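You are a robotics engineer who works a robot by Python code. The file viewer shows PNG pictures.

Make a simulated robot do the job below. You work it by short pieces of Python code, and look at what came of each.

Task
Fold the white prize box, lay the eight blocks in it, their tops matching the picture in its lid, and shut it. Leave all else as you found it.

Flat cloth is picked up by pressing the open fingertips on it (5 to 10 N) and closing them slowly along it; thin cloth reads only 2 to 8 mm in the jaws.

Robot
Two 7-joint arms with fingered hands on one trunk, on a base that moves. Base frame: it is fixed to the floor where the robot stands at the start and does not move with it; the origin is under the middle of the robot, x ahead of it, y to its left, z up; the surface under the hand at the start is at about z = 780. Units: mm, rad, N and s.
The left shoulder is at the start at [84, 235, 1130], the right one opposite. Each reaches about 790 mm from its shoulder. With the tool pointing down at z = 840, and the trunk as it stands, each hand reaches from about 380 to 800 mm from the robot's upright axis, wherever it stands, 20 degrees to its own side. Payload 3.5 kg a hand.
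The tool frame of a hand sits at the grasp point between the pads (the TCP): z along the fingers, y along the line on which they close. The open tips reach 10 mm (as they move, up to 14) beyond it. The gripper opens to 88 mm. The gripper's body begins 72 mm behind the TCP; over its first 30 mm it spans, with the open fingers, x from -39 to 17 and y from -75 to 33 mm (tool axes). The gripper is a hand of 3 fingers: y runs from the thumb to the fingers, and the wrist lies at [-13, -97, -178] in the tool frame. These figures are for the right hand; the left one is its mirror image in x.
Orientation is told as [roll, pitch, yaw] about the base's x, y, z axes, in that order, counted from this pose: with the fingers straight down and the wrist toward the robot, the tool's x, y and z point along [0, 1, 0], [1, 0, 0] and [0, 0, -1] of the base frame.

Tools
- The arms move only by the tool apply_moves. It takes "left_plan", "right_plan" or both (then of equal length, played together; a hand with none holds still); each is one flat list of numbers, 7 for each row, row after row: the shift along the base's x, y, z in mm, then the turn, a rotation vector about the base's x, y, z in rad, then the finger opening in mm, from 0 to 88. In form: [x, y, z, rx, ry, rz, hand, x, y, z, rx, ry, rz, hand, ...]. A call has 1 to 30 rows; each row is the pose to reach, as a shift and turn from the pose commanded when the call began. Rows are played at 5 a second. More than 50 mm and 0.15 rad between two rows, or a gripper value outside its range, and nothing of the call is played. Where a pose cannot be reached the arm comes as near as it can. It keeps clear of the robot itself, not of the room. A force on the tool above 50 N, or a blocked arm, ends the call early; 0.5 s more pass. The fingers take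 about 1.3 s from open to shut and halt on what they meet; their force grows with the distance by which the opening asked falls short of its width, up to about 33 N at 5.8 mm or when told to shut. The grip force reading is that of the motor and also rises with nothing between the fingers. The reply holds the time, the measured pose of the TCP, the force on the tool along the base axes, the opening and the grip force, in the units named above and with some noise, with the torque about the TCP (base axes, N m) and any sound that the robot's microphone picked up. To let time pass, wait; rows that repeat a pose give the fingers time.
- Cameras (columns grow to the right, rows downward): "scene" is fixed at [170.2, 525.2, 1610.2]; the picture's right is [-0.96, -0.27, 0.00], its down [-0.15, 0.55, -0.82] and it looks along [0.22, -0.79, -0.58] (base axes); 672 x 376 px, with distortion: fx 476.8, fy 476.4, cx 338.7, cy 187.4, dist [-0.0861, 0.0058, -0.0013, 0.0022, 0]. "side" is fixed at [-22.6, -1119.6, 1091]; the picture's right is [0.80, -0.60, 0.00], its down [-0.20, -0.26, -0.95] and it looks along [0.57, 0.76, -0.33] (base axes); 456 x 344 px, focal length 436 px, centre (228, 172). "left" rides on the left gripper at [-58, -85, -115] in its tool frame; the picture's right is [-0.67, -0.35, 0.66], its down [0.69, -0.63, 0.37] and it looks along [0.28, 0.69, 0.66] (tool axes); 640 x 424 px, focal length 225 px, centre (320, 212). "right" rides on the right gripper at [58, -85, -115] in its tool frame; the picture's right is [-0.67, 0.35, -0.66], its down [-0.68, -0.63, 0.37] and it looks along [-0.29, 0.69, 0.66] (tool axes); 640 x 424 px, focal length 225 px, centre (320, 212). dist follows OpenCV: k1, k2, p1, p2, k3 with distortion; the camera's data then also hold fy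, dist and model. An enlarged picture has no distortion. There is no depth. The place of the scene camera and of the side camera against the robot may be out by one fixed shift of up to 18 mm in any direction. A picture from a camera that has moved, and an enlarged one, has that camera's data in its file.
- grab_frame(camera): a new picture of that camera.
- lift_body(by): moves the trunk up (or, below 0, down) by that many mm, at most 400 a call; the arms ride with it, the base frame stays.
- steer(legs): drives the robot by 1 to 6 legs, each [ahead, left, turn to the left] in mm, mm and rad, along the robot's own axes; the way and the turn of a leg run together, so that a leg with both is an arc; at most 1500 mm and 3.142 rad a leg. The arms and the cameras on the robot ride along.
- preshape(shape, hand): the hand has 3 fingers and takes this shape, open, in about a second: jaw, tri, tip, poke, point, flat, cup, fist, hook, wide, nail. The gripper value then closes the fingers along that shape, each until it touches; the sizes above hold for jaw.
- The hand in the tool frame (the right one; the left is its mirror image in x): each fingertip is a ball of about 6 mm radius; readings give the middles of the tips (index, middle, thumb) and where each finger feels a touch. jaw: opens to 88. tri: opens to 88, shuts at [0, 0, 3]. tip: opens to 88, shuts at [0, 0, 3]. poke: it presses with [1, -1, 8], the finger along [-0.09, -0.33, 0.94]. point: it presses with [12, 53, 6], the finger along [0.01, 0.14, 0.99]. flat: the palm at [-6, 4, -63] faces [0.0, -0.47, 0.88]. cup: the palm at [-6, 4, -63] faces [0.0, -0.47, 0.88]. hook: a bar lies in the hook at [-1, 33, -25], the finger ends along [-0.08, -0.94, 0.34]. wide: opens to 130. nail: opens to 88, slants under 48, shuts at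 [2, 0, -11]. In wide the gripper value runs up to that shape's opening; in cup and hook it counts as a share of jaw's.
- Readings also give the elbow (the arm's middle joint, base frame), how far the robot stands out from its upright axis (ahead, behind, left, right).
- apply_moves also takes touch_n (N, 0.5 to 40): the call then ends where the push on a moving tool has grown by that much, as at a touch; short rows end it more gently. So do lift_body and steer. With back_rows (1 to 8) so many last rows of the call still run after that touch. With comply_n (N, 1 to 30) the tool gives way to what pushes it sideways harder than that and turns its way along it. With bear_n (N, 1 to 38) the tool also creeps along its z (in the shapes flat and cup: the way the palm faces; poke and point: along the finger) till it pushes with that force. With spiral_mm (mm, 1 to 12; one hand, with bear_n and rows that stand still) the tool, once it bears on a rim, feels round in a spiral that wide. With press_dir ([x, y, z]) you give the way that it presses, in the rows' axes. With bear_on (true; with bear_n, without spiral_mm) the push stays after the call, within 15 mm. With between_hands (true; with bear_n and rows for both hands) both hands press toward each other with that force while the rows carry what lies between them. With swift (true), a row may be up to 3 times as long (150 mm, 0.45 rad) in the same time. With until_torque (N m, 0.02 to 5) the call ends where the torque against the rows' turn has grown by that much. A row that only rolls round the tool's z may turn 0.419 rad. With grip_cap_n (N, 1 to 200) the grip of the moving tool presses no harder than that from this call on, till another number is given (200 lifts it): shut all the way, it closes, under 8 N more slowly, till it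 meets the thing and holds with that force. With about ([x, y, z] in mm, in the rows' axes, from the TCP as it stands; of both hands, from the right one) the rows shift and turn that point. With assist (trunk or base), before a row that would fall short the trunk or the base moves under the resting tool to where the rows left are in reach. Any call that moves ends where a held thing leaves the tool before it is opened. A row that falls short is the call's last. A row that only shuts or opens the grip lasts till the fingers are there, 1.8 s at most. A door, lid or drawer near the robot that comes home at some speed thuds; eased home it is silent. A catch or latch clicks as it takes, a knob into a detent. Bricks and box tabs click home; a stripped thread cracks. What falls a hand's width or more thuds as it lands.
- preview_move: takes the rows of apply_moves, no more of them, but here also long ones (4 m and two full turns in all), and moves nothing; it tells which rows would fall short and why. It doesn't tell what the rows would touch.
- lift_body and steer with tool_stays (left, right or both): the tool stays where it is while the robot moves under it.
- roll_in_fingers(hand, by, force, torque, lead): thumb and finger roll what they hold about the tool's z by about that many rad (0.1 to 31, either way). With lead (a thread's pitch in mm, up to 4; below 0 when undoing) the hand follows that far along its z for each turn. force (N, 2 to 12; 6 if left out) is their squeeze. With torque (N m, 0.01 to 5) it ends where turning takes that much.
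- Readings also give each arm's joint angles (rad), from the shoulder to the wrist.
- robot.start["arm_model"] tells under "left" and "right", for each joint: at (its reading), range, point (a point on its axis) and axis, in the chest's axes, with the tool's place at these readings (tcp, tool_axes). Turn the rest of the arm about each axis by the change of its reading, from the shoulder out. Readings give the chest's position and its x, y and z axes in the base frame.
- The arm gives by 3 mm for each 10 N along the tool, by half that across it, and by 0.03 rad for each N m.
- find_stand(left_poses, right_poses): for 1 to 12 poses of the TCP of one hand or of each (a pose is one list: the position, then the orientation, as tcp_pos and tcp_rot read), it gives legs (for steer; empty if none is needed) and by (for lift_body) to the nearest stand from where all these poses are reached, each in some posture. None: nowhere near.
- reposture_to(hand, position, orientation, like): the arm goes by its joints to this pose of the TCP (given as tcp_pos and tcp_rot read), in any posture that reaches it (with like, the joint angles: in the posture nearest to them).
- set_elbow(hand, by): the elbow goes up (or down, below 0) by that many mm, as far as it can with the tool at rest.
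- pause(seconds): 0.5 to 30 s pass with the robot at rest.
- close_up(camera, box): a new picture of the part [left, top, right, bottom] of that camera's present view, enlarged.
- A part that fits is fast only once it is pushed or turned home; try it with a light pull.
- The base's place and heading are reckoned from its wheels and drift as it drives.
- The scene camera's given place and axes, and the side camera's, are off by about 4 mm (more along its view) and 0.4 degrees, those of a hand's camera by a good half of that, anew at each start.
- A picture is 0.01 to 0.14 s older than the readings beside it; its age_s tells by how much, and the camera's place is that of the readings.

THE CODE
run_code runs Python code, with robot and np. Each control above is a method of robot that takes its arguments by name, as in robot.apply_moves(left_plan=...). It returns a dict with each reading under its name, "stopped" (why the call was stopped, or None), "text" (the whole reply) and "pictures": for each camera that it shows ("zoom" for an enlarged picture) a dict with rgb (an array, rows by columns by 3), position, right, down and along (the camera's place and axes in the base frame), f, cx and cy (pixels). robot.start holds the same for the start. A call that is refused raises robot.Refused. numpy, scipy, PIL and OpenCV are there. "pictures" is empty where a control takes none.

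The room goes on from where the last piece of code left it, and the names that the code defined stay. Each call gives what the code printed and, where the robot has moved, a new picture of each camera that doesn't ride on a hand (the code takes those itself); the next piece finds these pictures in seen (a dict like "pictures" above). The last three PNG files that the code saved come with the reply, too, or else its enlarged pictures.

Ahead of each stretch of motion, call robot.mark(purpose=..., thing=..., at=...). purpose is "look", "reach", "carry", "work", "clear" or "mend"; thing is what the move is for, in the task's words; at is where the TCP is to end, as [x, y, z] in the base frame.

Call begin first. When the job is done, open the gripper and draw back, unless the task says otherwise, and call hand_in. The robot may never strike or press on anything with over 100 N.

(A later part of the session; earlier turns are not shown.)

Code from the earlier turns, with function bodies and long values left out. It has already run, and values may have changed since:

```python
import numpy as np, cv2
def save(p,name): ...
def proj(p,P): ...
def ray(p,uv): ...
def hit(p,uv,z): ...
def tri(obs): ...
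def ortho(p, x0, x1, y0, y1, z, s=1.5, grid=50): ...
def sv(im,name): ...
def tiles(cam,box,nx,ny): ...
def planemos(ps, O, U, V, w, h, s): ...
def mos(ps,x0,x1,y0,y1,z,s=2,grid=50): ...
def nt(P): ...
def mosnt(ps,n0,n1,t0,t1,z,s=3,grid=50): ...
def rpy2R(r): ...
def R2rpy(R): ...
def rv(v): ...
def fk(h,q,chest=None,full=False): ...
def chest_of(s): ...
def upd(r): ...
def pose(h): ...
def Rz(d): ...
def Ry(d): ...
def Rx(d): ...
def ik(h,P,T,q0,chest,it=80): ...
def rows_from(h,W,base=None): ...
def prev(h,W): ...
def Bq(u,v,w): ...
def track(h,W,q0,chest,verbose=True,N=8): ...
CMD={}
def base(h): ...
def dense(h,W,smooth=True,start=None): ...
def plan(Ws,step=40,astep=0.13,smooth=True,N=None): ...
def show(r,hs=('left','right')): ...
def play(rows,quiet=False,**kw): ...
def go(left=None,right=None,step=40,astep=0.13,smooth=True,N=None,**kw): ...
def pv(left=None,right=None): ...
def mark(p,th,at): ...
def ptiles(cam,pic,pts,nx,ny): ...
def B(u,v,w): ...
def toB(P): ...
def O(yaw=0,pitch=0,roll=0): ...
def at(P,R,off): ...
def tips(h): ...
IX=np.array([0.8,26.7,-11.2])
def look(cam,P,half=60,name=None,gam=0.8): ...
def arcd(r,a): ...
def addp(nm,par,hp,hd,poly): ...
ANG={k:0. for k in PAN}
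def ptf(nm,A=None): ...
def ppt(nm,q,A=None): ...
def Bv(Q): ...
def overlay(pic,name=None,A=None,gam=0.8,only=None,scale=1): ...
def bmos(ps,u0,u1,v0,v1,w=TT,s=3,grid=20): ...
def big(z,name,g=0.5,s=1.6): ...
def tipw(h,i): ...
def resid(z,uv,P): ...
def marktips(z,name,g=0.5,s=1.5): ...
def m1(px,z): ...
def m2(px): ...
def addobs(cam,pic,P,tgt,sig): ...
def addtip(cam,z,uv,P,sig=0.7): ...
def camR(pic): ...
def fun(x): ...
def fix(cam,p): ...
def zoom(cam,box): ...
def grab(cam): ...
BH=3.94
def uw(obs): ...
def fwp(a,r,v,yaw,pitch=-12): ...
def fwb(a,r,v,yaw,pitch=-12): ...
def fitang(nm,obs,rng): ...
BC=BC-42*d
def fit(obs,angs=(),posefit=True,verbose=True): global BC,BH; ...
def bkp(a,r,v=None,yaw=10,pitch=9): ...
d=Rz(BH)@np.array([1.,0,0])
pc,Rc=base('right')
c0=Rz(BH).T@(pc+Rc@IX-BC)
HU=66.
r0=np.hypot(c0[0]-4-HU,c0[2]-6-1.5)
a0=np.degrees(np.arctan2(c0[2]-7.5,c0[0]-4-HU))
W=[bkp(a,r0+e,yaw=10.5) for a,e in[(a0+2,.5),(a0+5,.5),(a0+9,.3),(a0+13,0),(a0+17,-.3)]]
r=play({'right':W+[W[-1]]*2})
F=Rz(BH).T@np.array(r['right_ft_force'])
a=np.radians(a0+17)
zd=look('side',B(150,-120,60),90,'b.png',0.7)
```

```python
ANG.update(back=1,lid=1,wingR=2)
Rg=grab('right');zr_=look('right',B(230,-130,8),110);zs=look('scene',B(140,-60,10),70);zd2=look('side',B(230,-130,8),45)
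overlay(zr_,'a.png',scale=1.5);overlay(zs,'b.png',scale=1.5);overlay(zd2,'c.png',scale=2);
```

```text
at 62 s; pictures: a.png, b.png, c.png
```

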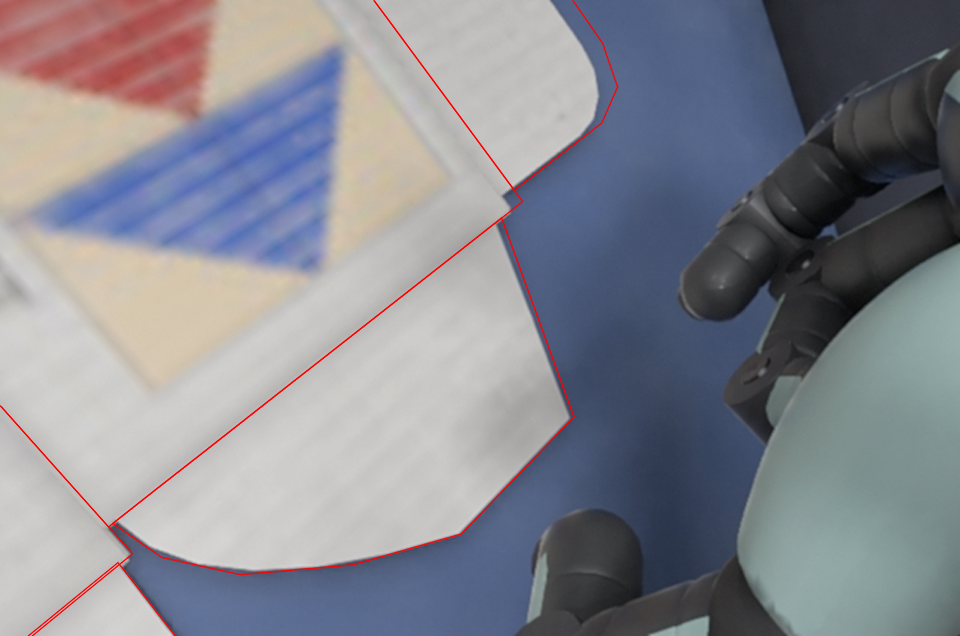

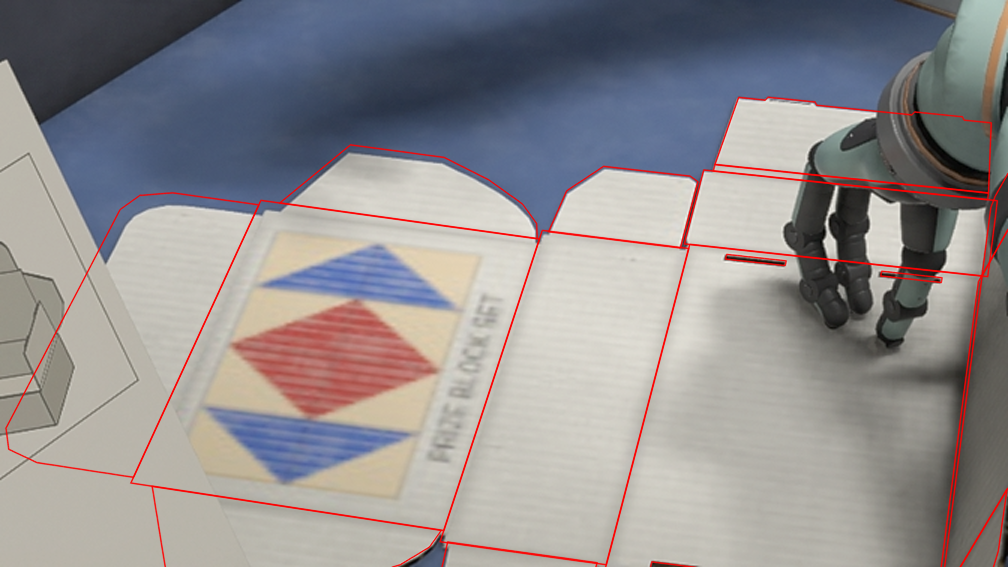

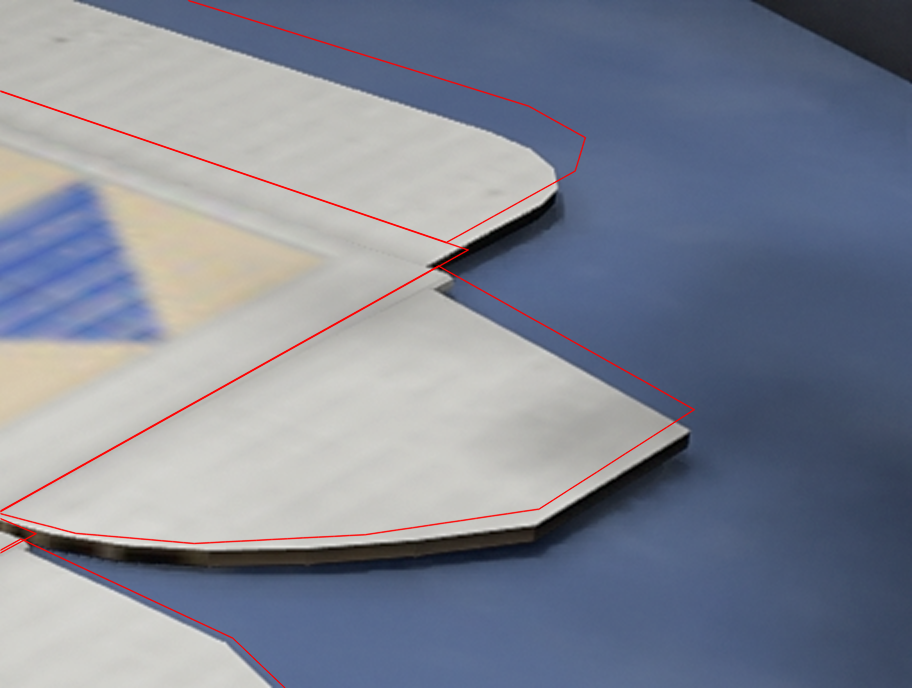

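```python
for o in ([(zd2,(689/2,431/2)),(zr_,(570/1.5,417/1.5)),(zs,(349/1.5,153/1.5))],[(zd2,(452/2,281/2)),(zr_,(511/1.5,210/1.5)),(zs,(263/1.5,212/1.5))],[(zd2,(535/2,527/2)),(zr_,(459/1.5,533/1.5)),(zs,(442/1.5,163/1.5))],[(zd2,(435/2,291/2)),(zr_,(497/1.5,224/1.5))]):
    P,e=tri(o);print(toB(P),e)
```

```text
[ 234.7 -167.2    5.4] [0.5, 0.7, 0.4]
[ 262.6 -111.3    2.9] [0.8, 0.9, 0.4]
[ 189.6 -167.4    4.8] [0.5, 0.5, 0.2]
[ 254.7 -112.4    4.2] [0.5, 0.5]
at 62 s; pictures: none, as the robot has not moved
```

```python
Rw=O(16,14.5)
W=[(at(B(240,-146,70),O(13,12),IX),O(13,12),40),(at(B(250.5,-153,12),Rw,IX),Rw,40)]
print(pv(None,W+[(at(B(250.5,-153,5),Rw,IX),Rw,40)]))
```

```text
['right hand would fall short: row 2, 3 (row 2: the arm is stretched; short by 3.0 mm and 0.0 rad; the last pose is in reach with the trunk moved by -100.0 mm; with assist the robot looks for a place from which the rows are in reach)']
at 62 s; pictures: scene, side
```

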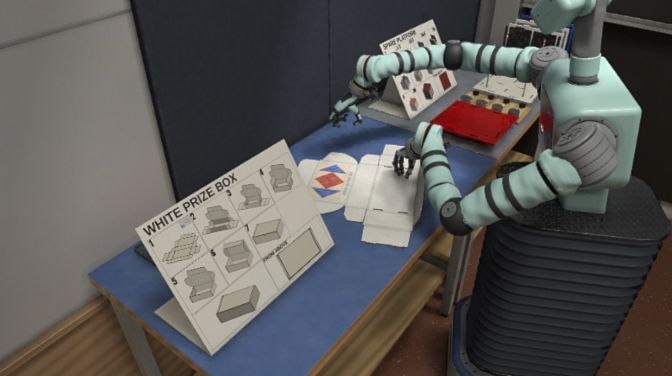

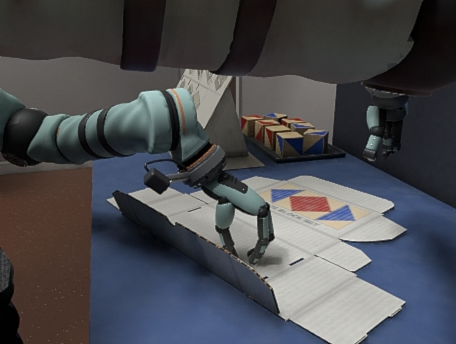

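```python
mark('mend','lid and back wall of the box',at(B(238,-153,12),Rw,IX))
rows=[]
for k in (4,10,16,20,20): rows+=list(-d*k)+[0,0,0,6]
r=upd(robot.apply_moves(left_plan=[float(x) for x in rows],bear_n=19,bear_on=True));CMD.pop('left',None);show(r)
W=[(at(B(226,-146,70),O(13,12),IX),O(13,12),40),(at(B(240,-153,18),Rw,IX),Rw,40)]
go(right=W)
BC=BC-14*d
zs=look('scene',B(140,-60,10),70);zr_=look('right',B(230,-140,5),90);zd2=look('side',B(230,-130,8),45)
ANG.update(back=0.3,lid=0,wingR=2.2)
overlay(zr_,'a.png',scale=1.5);overlay(zs,'b.png',scale=1.5);overlay(zd2,'c.png',scale=2);
```

```text
t 63.3 stopped: None
  left [279.8, -716.8, 793.0] [-0.002, -0.008, -0.708] F [3.4, 0.9, 19.7] w 4.6 gf 0.0
  right [498.5, -773.2, 896.4] [-0.001, 0.154, 0.249] F [0.0, -0.3, -0.1] w 41.4 gf 0.1
  | left_touch: [[-9.1, 10.2, 10.0], [7.5, 6.6, 10.2], [-3.7, -11.0, 9.5]]
  | left joints allow a turn about the tool's z of: [2.094, -0.873]
t 65.1 stopped: None
  right [537.3, -791.5, 790.8] [0.004, 0.254, 0.345] F [0.7, -0.3, 0.6] w 41.4 gf 0.1
  | left_touch: [[-7.8, 7.7, 9.9], [8.0, 6.7, 10.4], [-3.2, -10.8, 10.4]]
  | right joints allow a turn about the tool's z of: [0.873, -0.175]
at 65 s; pictures: scene, side, a.png, b.png, c.png
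```

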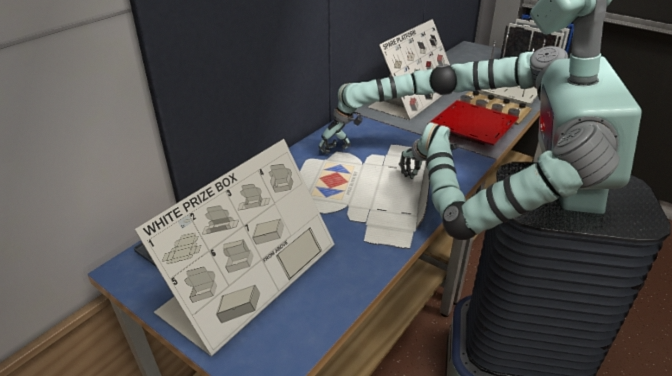

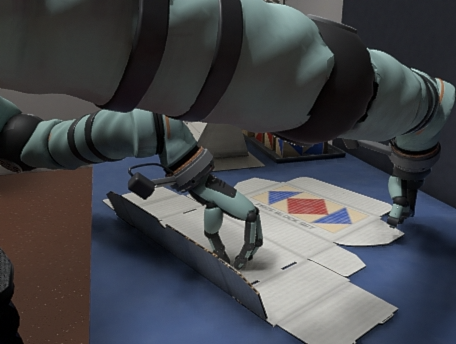

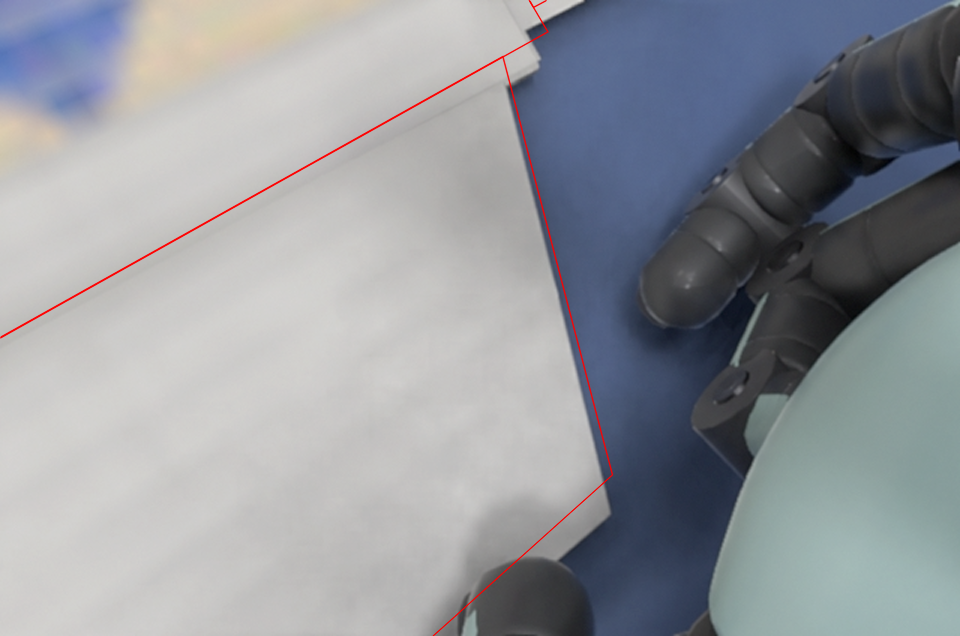

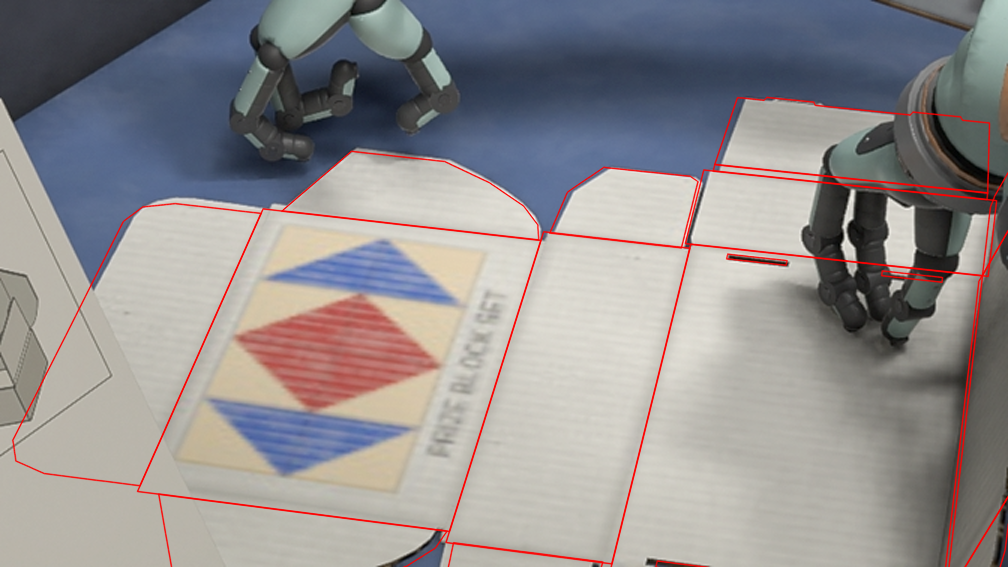

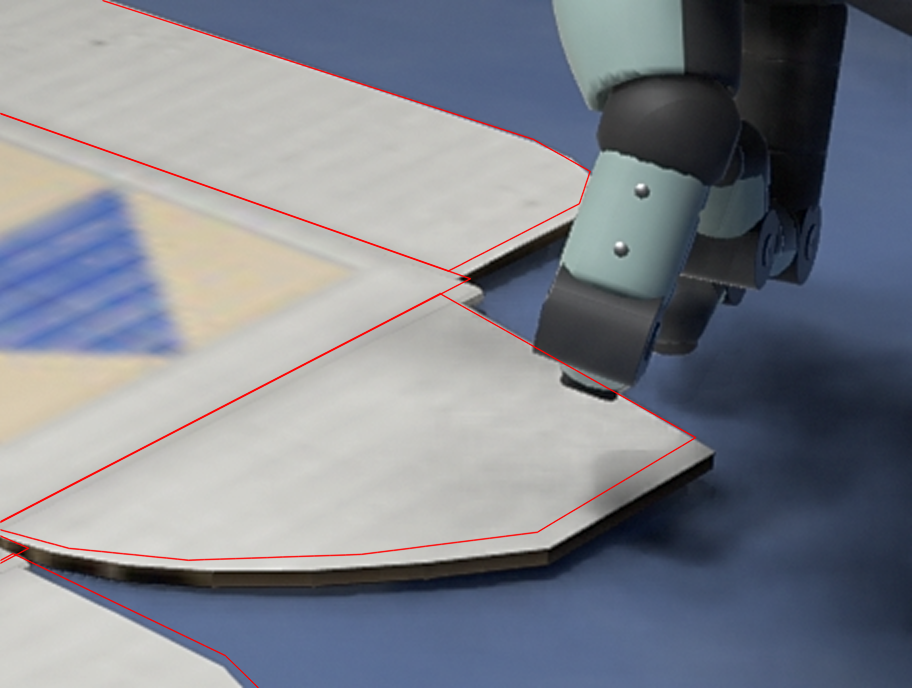

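```python
k=1/1.5
fit([(zs,'base',(35,-115.5),(758*k,260*k)),(zs,'wingR',(234,-167.5),(359*k,149*k)),(zr_,'wingR',(234,-167.5),(610*k,514*k)),(zd2,'wingR',(234,-167.5),(713/2,453/2)),(zd2,'wingR',(189,-167.6),(549/2,551/2)),(zr_,'wingR',(255,-112.3),(506*k,87*k)),(zs,'beR',(115,-181.5),(568*k,193*k))],angs=['wingR'])
d=Rz(BH)@np.array([1.,0,0]);Rw=O(16,14.5)
mark('mend','lid and back wall of the box',at(B(245,-151,7),Rw,IX))
go(right=[(at(B(250,-153,11.5),Rw,IX),Rw,40)],quiet=True)
r=go(right=[(at(B(250,-153,3),Rw,IX),Rw,40)],step=2,touch_n=2.5);print(tips('right'))
e_=Rz(BH)@np.array([-0.97,0.23,0])
p0,_=pose('right')
r=play({'right':[(p0+e_*k+[0,0,-1.0],Rw,40) for k in (2,4,5,6,7,8,9,10)]},touch_n=6);print(tips('right'))
look('right',tipw('right',0),40,'a.png');look('side',tipw('right',0),38,'b.png',0.6);
```

```text
[ 308.1 -639.9  780. ] 1.32 {'wingR': np.float64(0.0)} res [ 5.   4.6  4.2  0.3  1.2  4.5 19.3]
t 67.2 stopped: stopped in row 5 (right hand): the force on the tool changed by as much as was asked; the commanded pose now lies on the row's line, as far along as the tool got
  right [535.2, -792.8, 782.8] [0.004, 0.253, 0.312] F [0.2, 0.3, 1.7] w 41.4 gf 0.1
  | left_touch: [[-7.9, 10.4, 10.2], -, [-3.4, -13.0, 9.6]]
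  | right_touch: [[2.6, 28.0, -5.6], -, -]
  | right joints allow a turn about the tool's z of: [0.873, -0.175]
  | stopped in row 5 (right hand): the force on the tool changed by as much as was asked; the commanded pose now lies on the row's line, as far along as the tool got
[[ 250.4 -149.5    7.1]
 [ 232.7 -162.8   42.2]
 [ 200.9 -164.    21.4]]
t 69.3 stopped: None
  right [525.7, -792.4, 781.9] [-0.003, 0.248, 0.302] F [2.0, -0.6, 3.6] w 42.1 gf 0.1
  | left_touch: [[-8.3, 10.8, 9.8], -, [-3.0, -13.0, 10.0]]
  | right_touch: [[3.0, 26.0, -6.5], -, -]
  | right joints allow a turn about the tool's z of: [0.873, -0.349]
[[ 242.2 -149.6    6.2]
 [ 222.9 -162.1   41.4]
 [ 191.2 -163.1   20.4]]
at 69 s; pictures: scene, side, a.png, b.png
```

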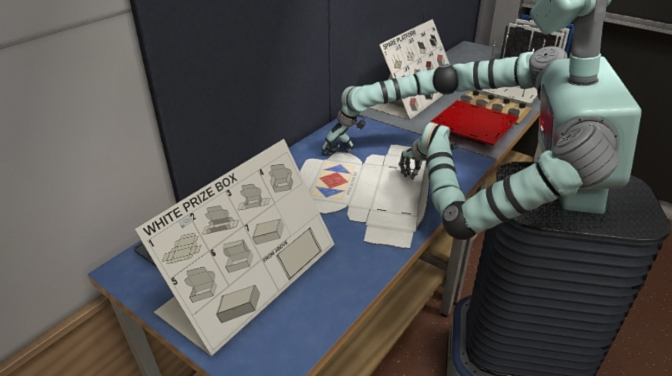

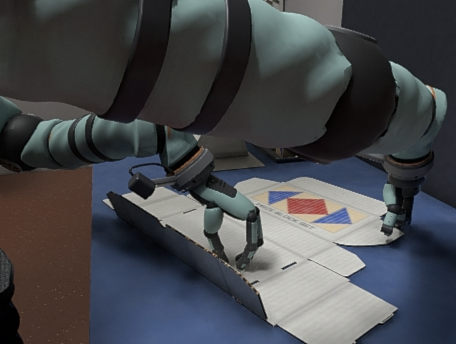

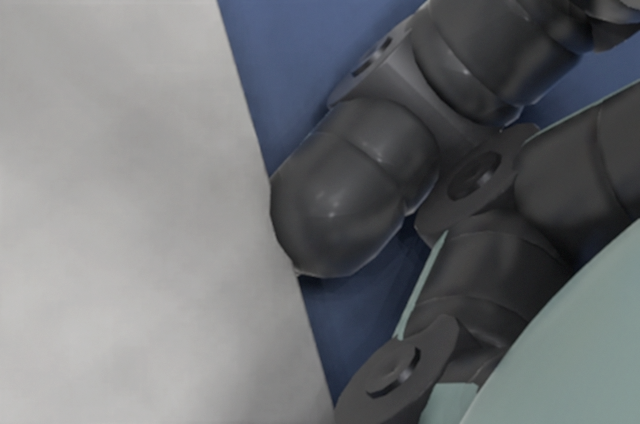

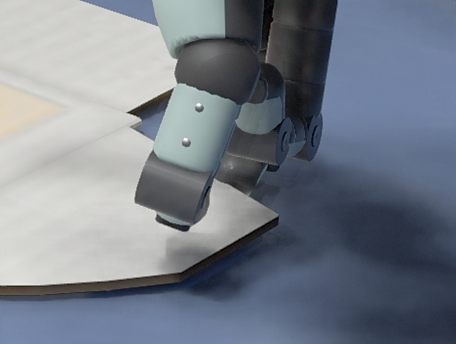

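```python
fit([(zs,'base',(35,-115.5),(758/1.5,260/1.5)),(zs,'wingR',(234,-167.5),(359/1.5,149/1.5)),(zr_,'wingR',(234,-167.5),(610/1.5,514/1.5)),(zd2,'wingR',(234,-167.5),(713/2,453/2)),(zd2,'wingR',(189,-167.6),(549/2,551/2)),(zr_,'wingR',(255,-112.3),(506/1.5,87/1.5)),(zs,'beR',(128.3,-156),(568/1.5,193/1.5))],angs=['wingR'])
d=Rz(BH)@np.array([1.,0,0]);print(tips('right'))
p0,Rc=base('right')
r=play({'right':[(p0+e_*k,Rc,40) for k in (1,2,2,2)]});print(tips('right'))
look('right',tipw('right',0),40,'a.png');
```

```text
[ 302.5 -645.5  780. ] 2.22 {'wingR': np.float64(1.3)} res [0.6 0.7 0.9 0.5 0.4 1.2 2.1]
[[ 245.7 -148.     6.2]
 [ 226.2 -160.2   41.4]
 [ 194.5 -160.7   20.4]]
t 70.4 stopped: None
  right [523.9, -791.9, 782.1] [-0.007, 0.248, 0.3] F [4.8, -1.2, 3.8] w 42.6 gf 0.0
  | left_mean force: [1.84, -1.5, 19.52]
  | left_touch: [[-8.1, 9.1, 9.9], -, [-2.7, -12.8, 10.6]]
  | right_mean force: [3.95, -0.88, 3.62]
  | right_touch: [[3.7, 24.3, -6.4], -, -]
  | right joints allow a turn about the tool's z of: [0.873, -0.349]
[[ 243.9 -147.4    6.4]
 [ 224.4 -159.5   41.7]
 [ 192.7 -160.1   20.6]]
at 70 s; pictures: scene, side, a.png
```

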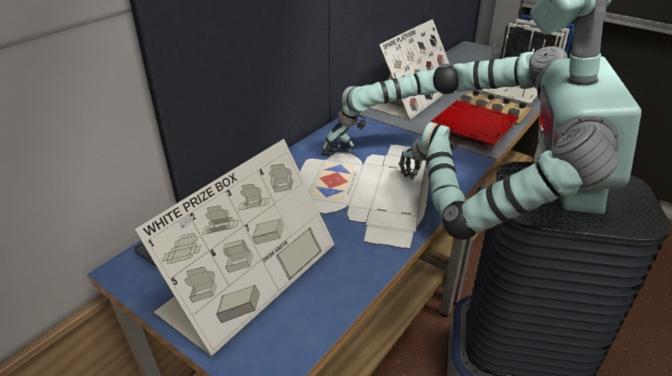

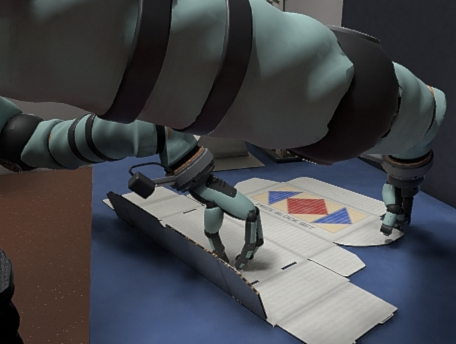

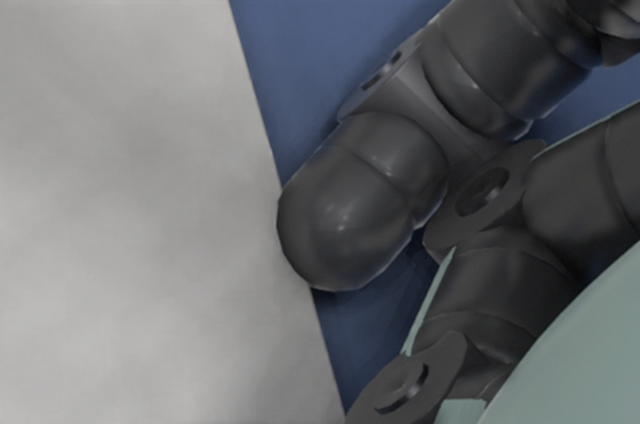

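```python
pc,Rc=base('right');c0=Rz(BH).T@(pc+Rc@IX-BC);HU=66.
r0=np.hypot(c0[0]-4-HU,c0[2]-6-1.5);a0=np.degrees(np.arctan2(c0[2]-7.5,c0[0]-4-HU));print(c0,r0,a0)
YW=np.degrees(R2rpy(Rc)[2])-BH;print(YW)
def rep(r,a):
    F=Rz(BH).T@np.array(r.get('right_mean force',r['right_ft_force']));a=np.radians(a);print('rad %.1f tan %.1f lat %.1f'%(F[0]*np.cos(a)+F[2]*np.sin(a),F[0]*np.sin(a)-F[2]*np.cos(a),F[1]))
W=[bkp(a,r0+e,yaw=YW,pitch=14.5) for a,e in[(a0+.3,-1),(a0+1.2,-1.3),(2.5,-1.3),(5,-1.3),(8,-1.4),(11,-1.6),(14,-1.8)]]
mark('work','lid and back wall of the box',W[-1][0])
r=play({'right':W+[W[-1]]*2});print(tips('right'));rep(r,14)
look('right',tipw('right',0),40,'a.png');look('side',tipw('right',0),38,'b.png',0.6);look('scene',tipw('right',0),56,'c.png',0.6);
```

```text
[ 242.71485867 -145.03116464    5.95810746] 172.72174106945326 -0.5114880596639788
15.107440116604803
t 72.4 stopped: None
  right [516.3, -792.1, 824.5] [-0.003, 0.25, 0.295] F [6.7, 0.0, 0.6] w 41.4 gf 0.1
  | left_mean force: [0.35, -0.16, 18.11]
  | left_touch: [[-7.8, 9.0, 9.7], -, [-2.0, -13.6, 10.3]]
  | right_mean force: [6.21, -0.97, 0.78]
  | right_touch: [[2.4, 24.1, -6.7], -, -]
  | right joints allow a turn about the tool's z of: [1.222, -0.524]
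[[ 234.5 -147.7   48.5]
 [ 216.9 -159.6   84. ]
 [ 185.1 -159.9   63.1]]
rad 6.2 tan 0.7 lat -1.2
at 72 s; pictures: scene, side, a.png, b.png, c.png
```

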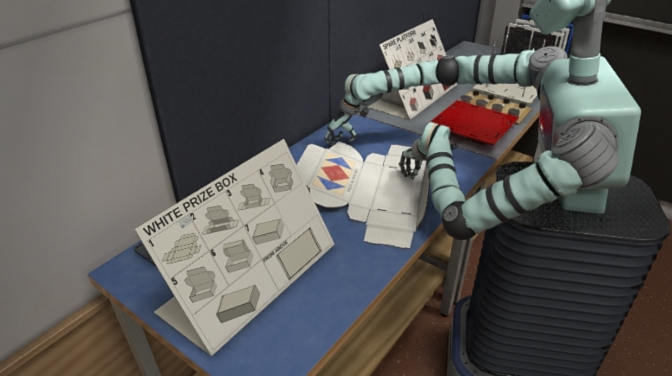

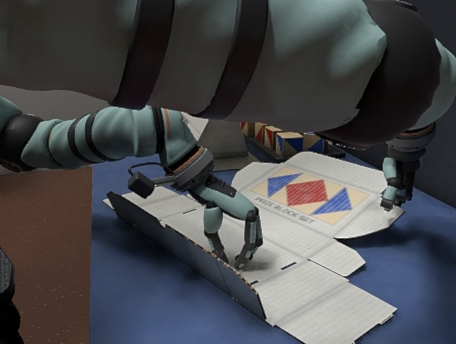

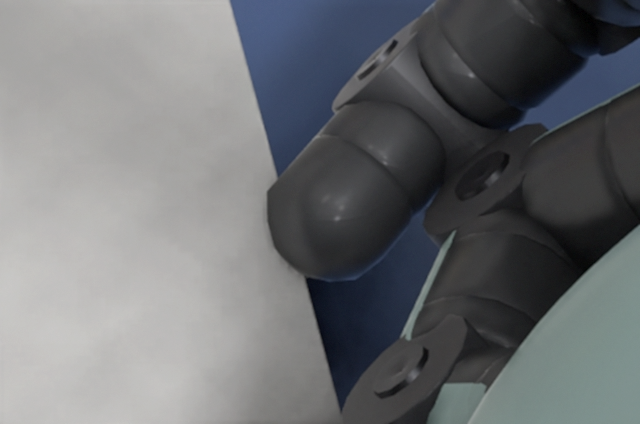

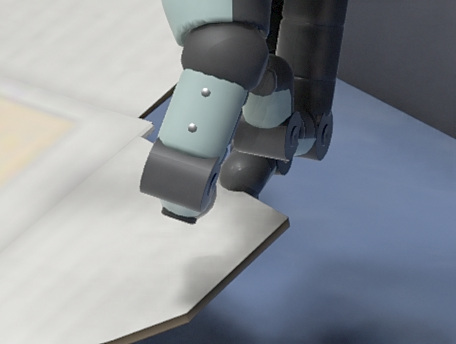

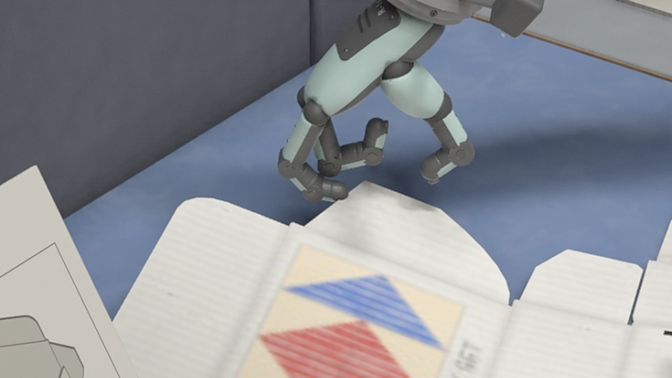

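```python
def radtan(r,a):
    F=Rz(BH).T@np.array(r['right_ft_force']);a=np.radians(a);return F[0]*np.cos(a)+F[2]*np.sin(a),F[0]*np.sin(a)-F[2]*np.cos(a),F[1]
ac,rc=14,r0-1.8;rad=6.2
mark('work','lid and back wall of the box',bkp(40,rc-4,yaw=YW,pitch=14.5)[0])
for an in (20,25,30,35):
    rn=rc+np.clip((rad-5)/3,-1.5,1.0)-0.7
    r=play({'right':[bkp(ac+(an-ac)*s,rc+(rn-rc)*s,yaw=YW,pitch=14.5) for s in(.5,1)]},quiet=True);ac,rc=an,rn
    rad,tan,lat=radtan(r,ac);print(ac,round(rc,1),'rad %.1f tan %.1f lat %.1f'%(rad,tan,lat),r.get('right_touch'))
    if np.hypot(rad,tan)<1: break
look('right',tipw('right',0),40,'a.png');zd=look('side',B(150,-120,60),90,'b.png',0.7);
```

```text
20 170.6 rad 6.5 tan 2.2 lat -1.4 [[2.7, 24.0, -7.6], None, None]
25 170.4 rad 5.6 tan 2.3 lat -0.6 [[2.7, 22.3, -6.9], None, None]
30 169.9 rad 4.3 tan 2.1 lat -1.6 [[2.1, 24.3, -5.2], None, None]
35 169.0 rad 4.9 tan 1.8 lat -0.9 [[3.1, 25.0, -4.6], None, None]
at 76 s; pictures: scene, side, a.png, b.png
```

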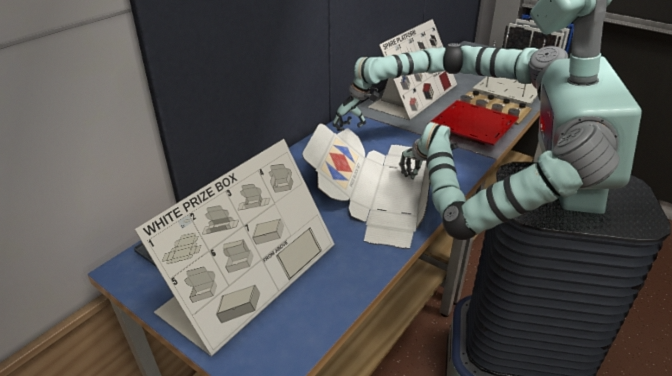

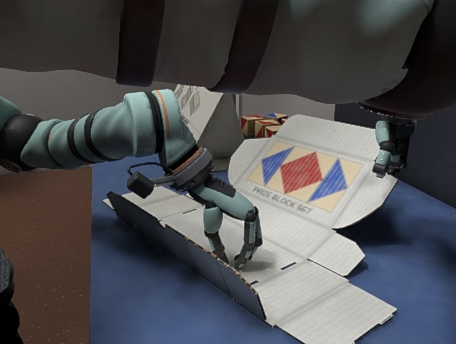

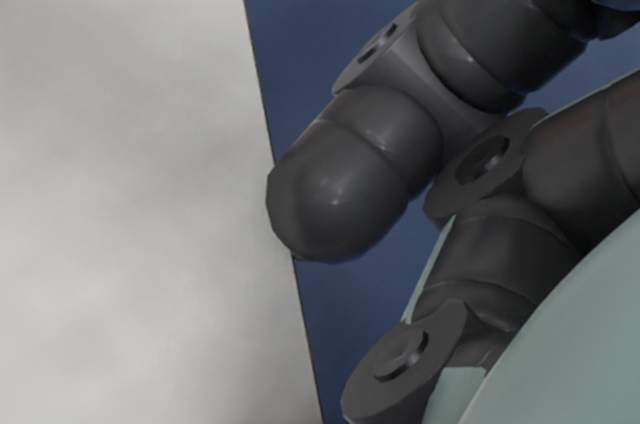

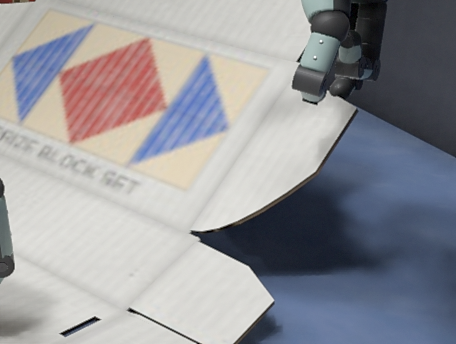

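```python
fit([(zd,'base',(35,-115.5),(80,326)),(zd,'beR',(115,-181.5),(273,302)),(zd,'beR',(128.3,-156),(250,267)),(zd,'back',(133.5,-119.5),(200,237)),(zd,'wingR',(234,-167.5),(356,109)),(zd,'wingR',(189,-167.6),(317,171)),(zd,'base',(69,-120),(128,310))],angs=['back','lid','wingR'])
overlay(grab('side'),'a.png',scale=2);overlay(look('scene',B(60,0,30),90),'b.png',scale=1.5);
```

```text
[ 301.7 -645.3  780. ] 1.41 {'back': np.float64(21.3), 'lid': np.float64(17.2), 'wingR': np.float64(15.6)} res [1.  1.4 0.4 0.4 0.6 1.1 0.3]
at 76 s; pictures: a.png, b.png
```

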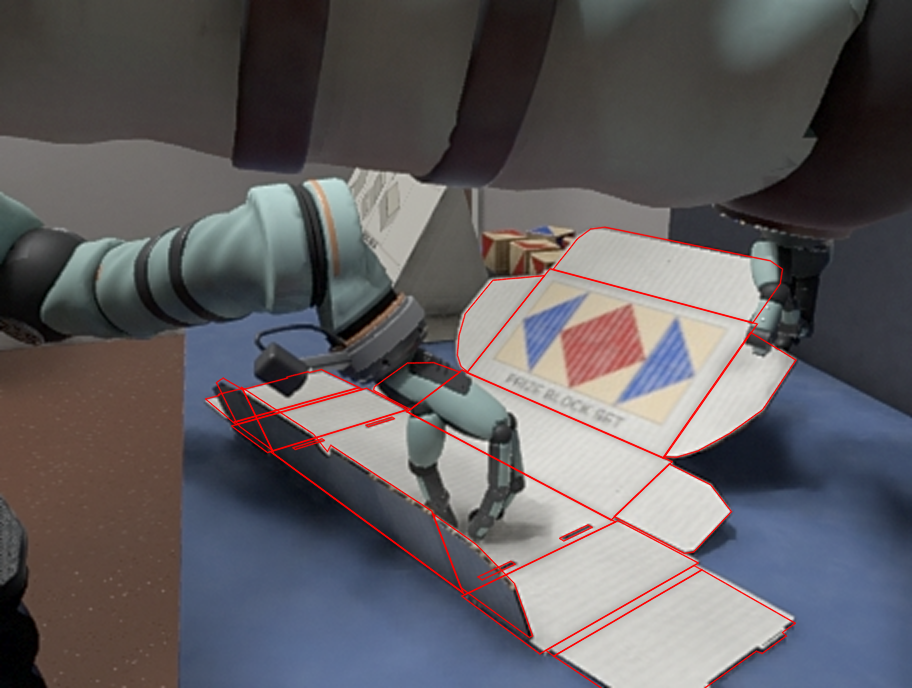

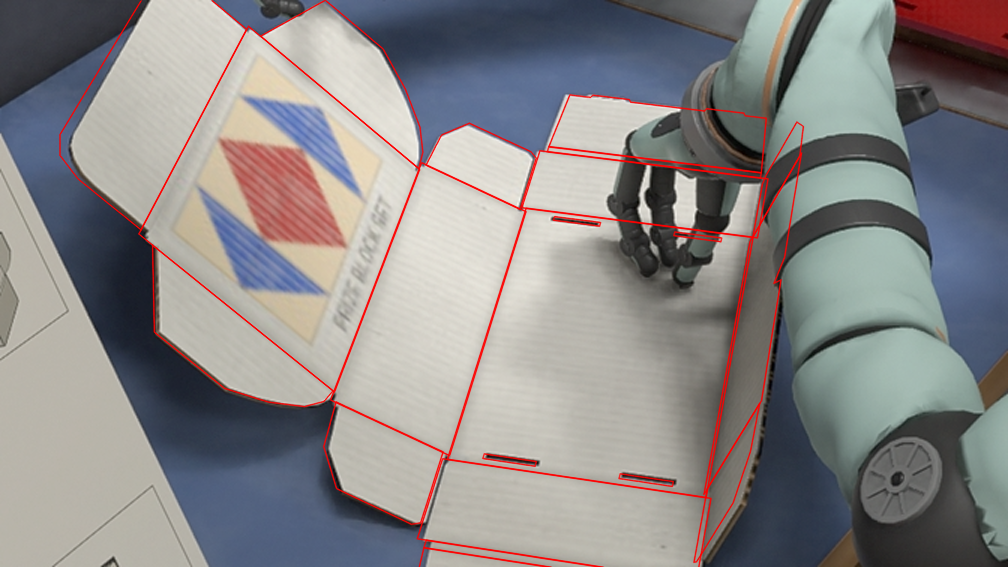

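```python
d=Rz(BH)@np.array([1.,0,0])
pc,Rc=base('right');c0=Rz(BH).T@(pc+Rc@IX-BC);YW=np.degrees(R2rpy(Rc)[2])-BH
rc=np.hypot(c0[0]-4-HU,c0[2]-6-1.5);ac=np.degrees(np.arctan2(c0[2]-7.5,c0[0]-4-HU));print(c0,rc,ac)
mark('work','lid and back wall of the box',bkp(75,rc-4,yaw=YW,pitch=14.5)[0])
for an in (42,51,62,74):
    rn=rc+np.clip((rad-4.2)/3,-1.5,1.5)-0.3
    r=play({'right':[bkp(ac+(an-ac)*s,rc+(rn-rc)*s,yaw=YW,pitch=14.5) for s in(.33,.67,1)]},quiet=True);ac,rc=an,rn
    rad,tan,lat=radtan(r,ac);print(ac,round(rc,1),'rad %.1f tan %.1f lat %.1f'%(rad,tan,lat),r.get('right_touch'))
    if np.hypot(rad,tan)<0.8: break
look('right',tipw('right',0),60,'a.png');zd=look('side',B(100,-120,80),100,'b.png',0.7);
```

```text
[ 211.23029373 -142.2274465   104.42806157] 171.29227941101635 34.462280996917386
42 171.2 rad 3.7 tan 2.0 lat -1.1 [[3.3, 23.0, -5.5], None, None]
51 170.8 rad 3.6 tan 2.1 lat -1.5 [[2.8, 25.3, -6.2], None, None]
62 170.3 rad 4.1 tan 1.2 lat -1.9 [[2.8, 23.6, -7.5], None, None]
74 169.9 rad 2.1 tan 1.0 lat -2.4 [[3.2, 23.2, -7.7], None, None]
at 80 s; pictures: scene, side, a.png, b.png
```

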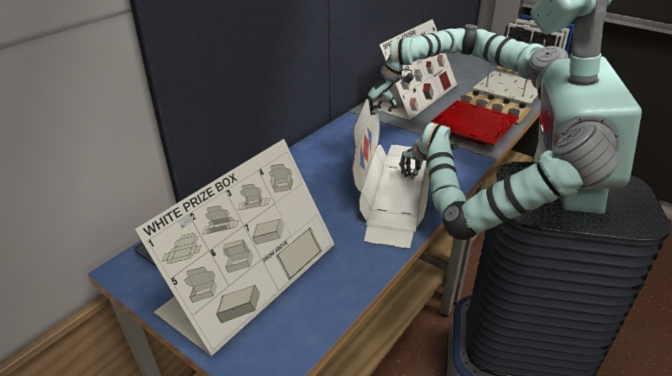

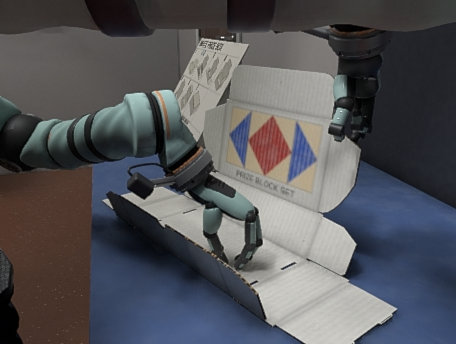

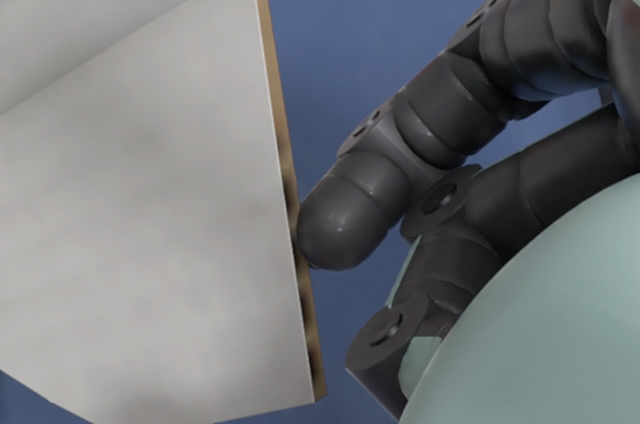

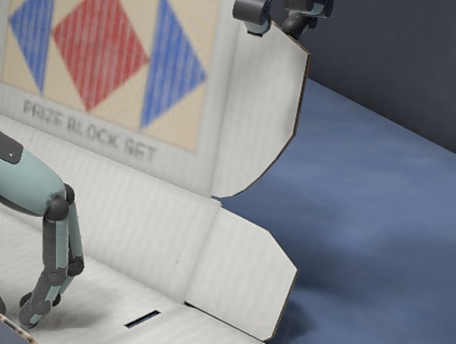

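```python
def bkb(a,r,v,yaw=15,pitch=14.5):
    a=np.radians(a);R=O(yaw,pitch)
    return (at(B(HU+r*np.cos(a)+7.4*np.sin(a),v,1.5+r*np.sin(a)-7.4*np.cos(a)),R,IX),R,40)
pc,Rc=base('right');c=Rz(BH).T@(pc+Rc@IX-BC);print(c,Rz(BH).T@(bkb(76,176,-142)[0]+Rc@IX-BC))
W=[bkb(*k) for k in[(81,175,-141),(87,173,-137),(93,171.5,-133),(99,171,-132),(104,171,-132)]]
mark('work','lid and back wall of the box',W[-1][0])
r=play({'right':W+[W[-1]]*3});rep(r,104)
look('right',tipw('right',0),60,'a.png');zd=look('side',B(60,-120,90),100,'b.png',0.7);look('scene',B(40,0,80),70,'c.png');
```

```text
[ 116.83940994 -142.2274465   170.84843476] [ 115.62385076 -141.56135544  170.4818258 ]
t 83.0 stopped: None
  right [307.5, -785.9, 942.9] [-0.006, 0.255, 0.284] F [1.0, -0.2, 0.2] w 41.5 gf 0.0
  | left_mean force: [-0.07, 1.34, 18.4]
  | left_touch: [[-7.8, 9.7, 10.2], -, [-2.8, -12.0, 10.7]]
  | right_mean force: [1.14, 0.14, 0.38]
  | right_touch: [[3.0, 23.4, -3.9], -, -]
  | right joints allow a turn about the tool's z of: [1.92, -1.745]
rad 0.1 tan 1.2 lat 0.1
at 83 s; pictures: scene, side, a.png, b.png, c.png
```

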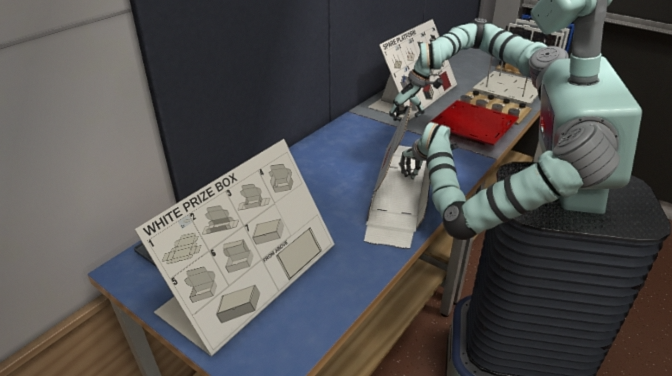

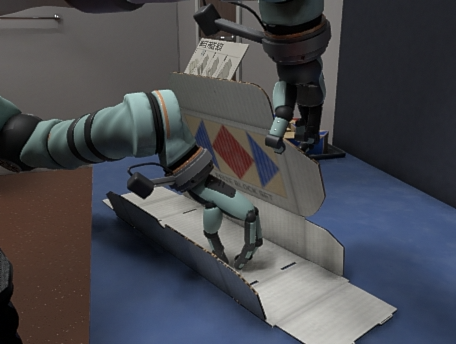

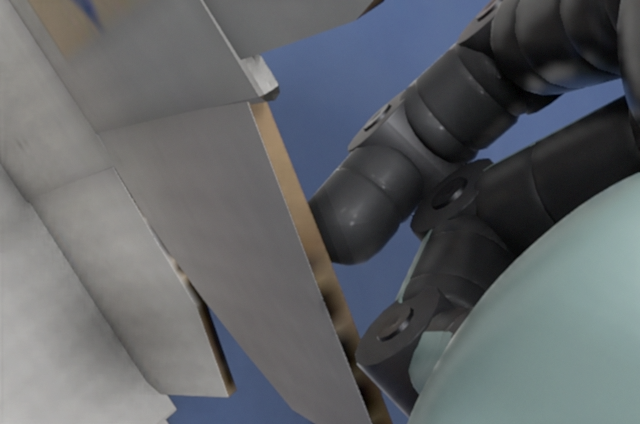

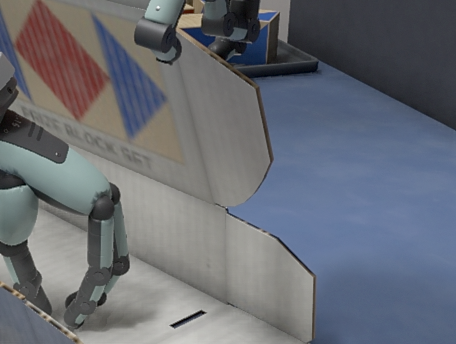

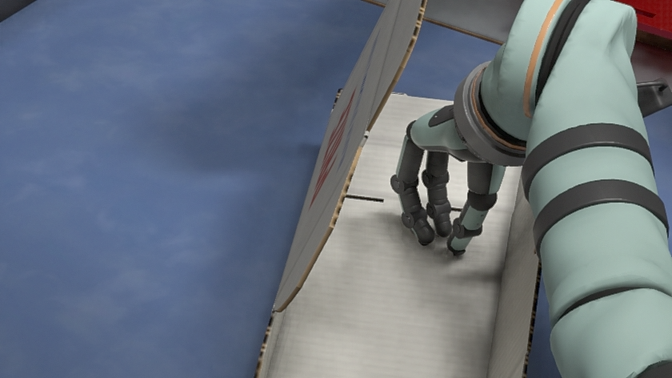

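```python
fit([(zd,'base',(35,-115.5),(188,319)),(zd,'beR',(115,-181.5),(314,276)),(zd,'beR',(128.3,-156),(278,238)),(zd,'back',(133.5,-119.5),(228,208)),(zd,'wingR',(234,-167.5),(257,87)),(zd,'wingR',(189,-167.6),(271,160)),(zd,'base',(66,-120),(228,303))],angs=['back','lid','wingR'],posefit=False)
W=[bkb(*k) for k in[(109,171,-132,15,17),(113,171,-132,15,20)]]
r=play({'right':W+[W[-1]]*2});rep(r,113)
zd=look('side',B(60,-120,90),100,'b.png',0.7);look('scene',B(40,0,80),70,'c.png')
r=upd(robot.pause(seconds=3));print(r['right_ft_force'],r.get('right_mean force'))
zd3=look('side',B(60,-120,90),100,'a.png',0.7)
```

```text
[ 301.7 -645.3  780. ] 1.41 {'back': np.float64(93.6), 'lid': np.float64(15.5), 'wingR': np.float64(6.6)} res [0.9 0.3 0.4 0.5 0.2 0.5 1.4]
t 84.0 stopped: None
  right [283.2, -787.6, 939.2] [-0.002, 0.351, 0.282] F [1.7, -0.6, 0.3] w 42.1 gf 0.2
  | left_mean force: [-0.37, 0.76, 18.64]
  | left_touch: [[-8.2, 8.8, 10.4], -, [-3.2, -13.0, 9.8]]
  | right_mean force: [1.04, 0.13, 0.01]
  | right_touch: [[3.3, 24.2, -4.5], -, -]
  | right joints allow a turn about the tool's z of: [1.745, -1.745]
rad -0.4 tan 1.0 lat 0.1
[0.9, 0.0, 0.2] [1.0, -0.28, 0.46]
at 87 s; pictures: scene, side, b.png, c.png, a.png
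```

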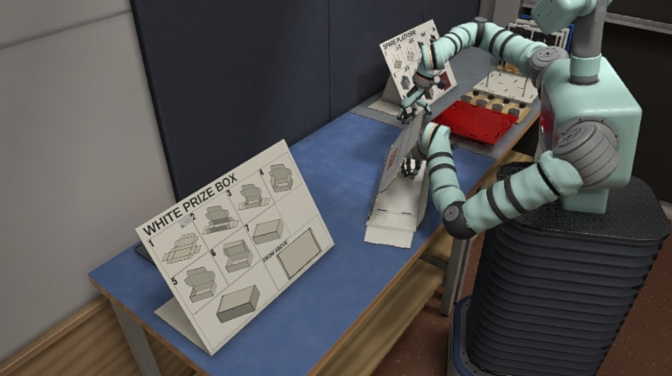

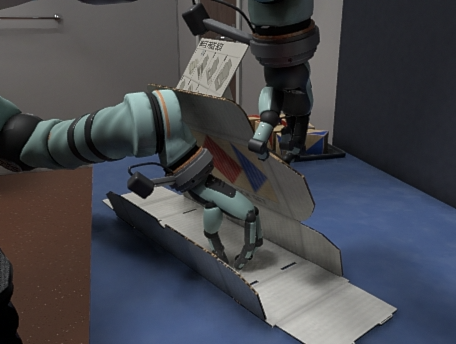

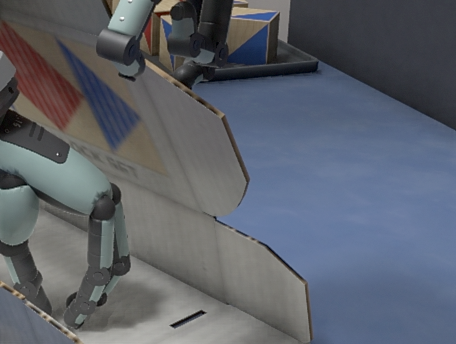

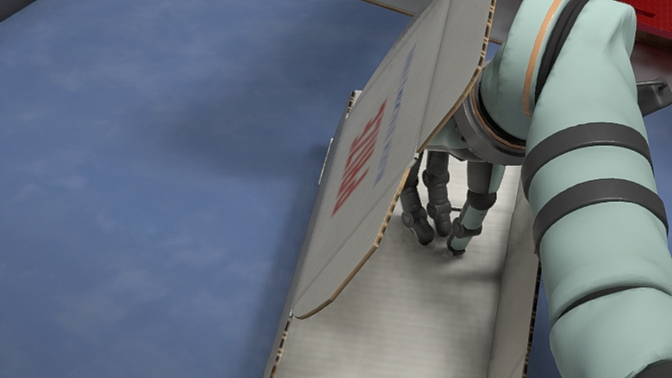

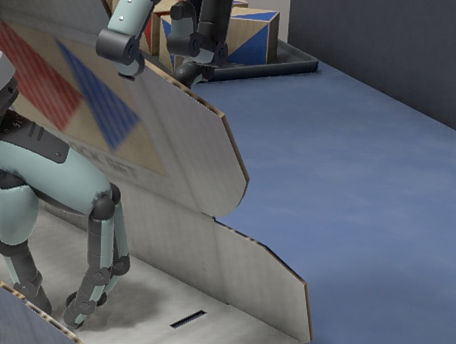

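```python
W=[bkb(*k) for k in[(104,171,-132,15,17),(93,171.5,-132),(82,172,-132),(72,173,-132),(64,174,-132)]]
mark('work','lid and back wall of the box',W[-1][0])
r=play({'right':W+[W[-1]]*3});rep(r,64)
zd=look('side',B(110,-120,80),100,'b.png',0.7);look('right',tipw('right',0),60,'a.png');
```

```text
t 89.1 stopped: None
  right [424.2, -784.0, 929.8] [-0.004, 0.251, 0.285] F [0.5, -0.2, 0.9] w 41.3 gf 0.1
  | left_mean force: [-1.43, 0.03, 18.52]
  | left_touch: [[-7.8, 10.5, 10.2], -, [-2.6, -12.0, 10.1]]
  | right_mean force: [0.27, -0.01, -0.33]
  | right joints allow a turn about the tool's z of: [1.92, -1.571]
rad -0.2 tan 0.4 lat -0.0
at 89 s; pictures: scene, side, b.png, a.png
```

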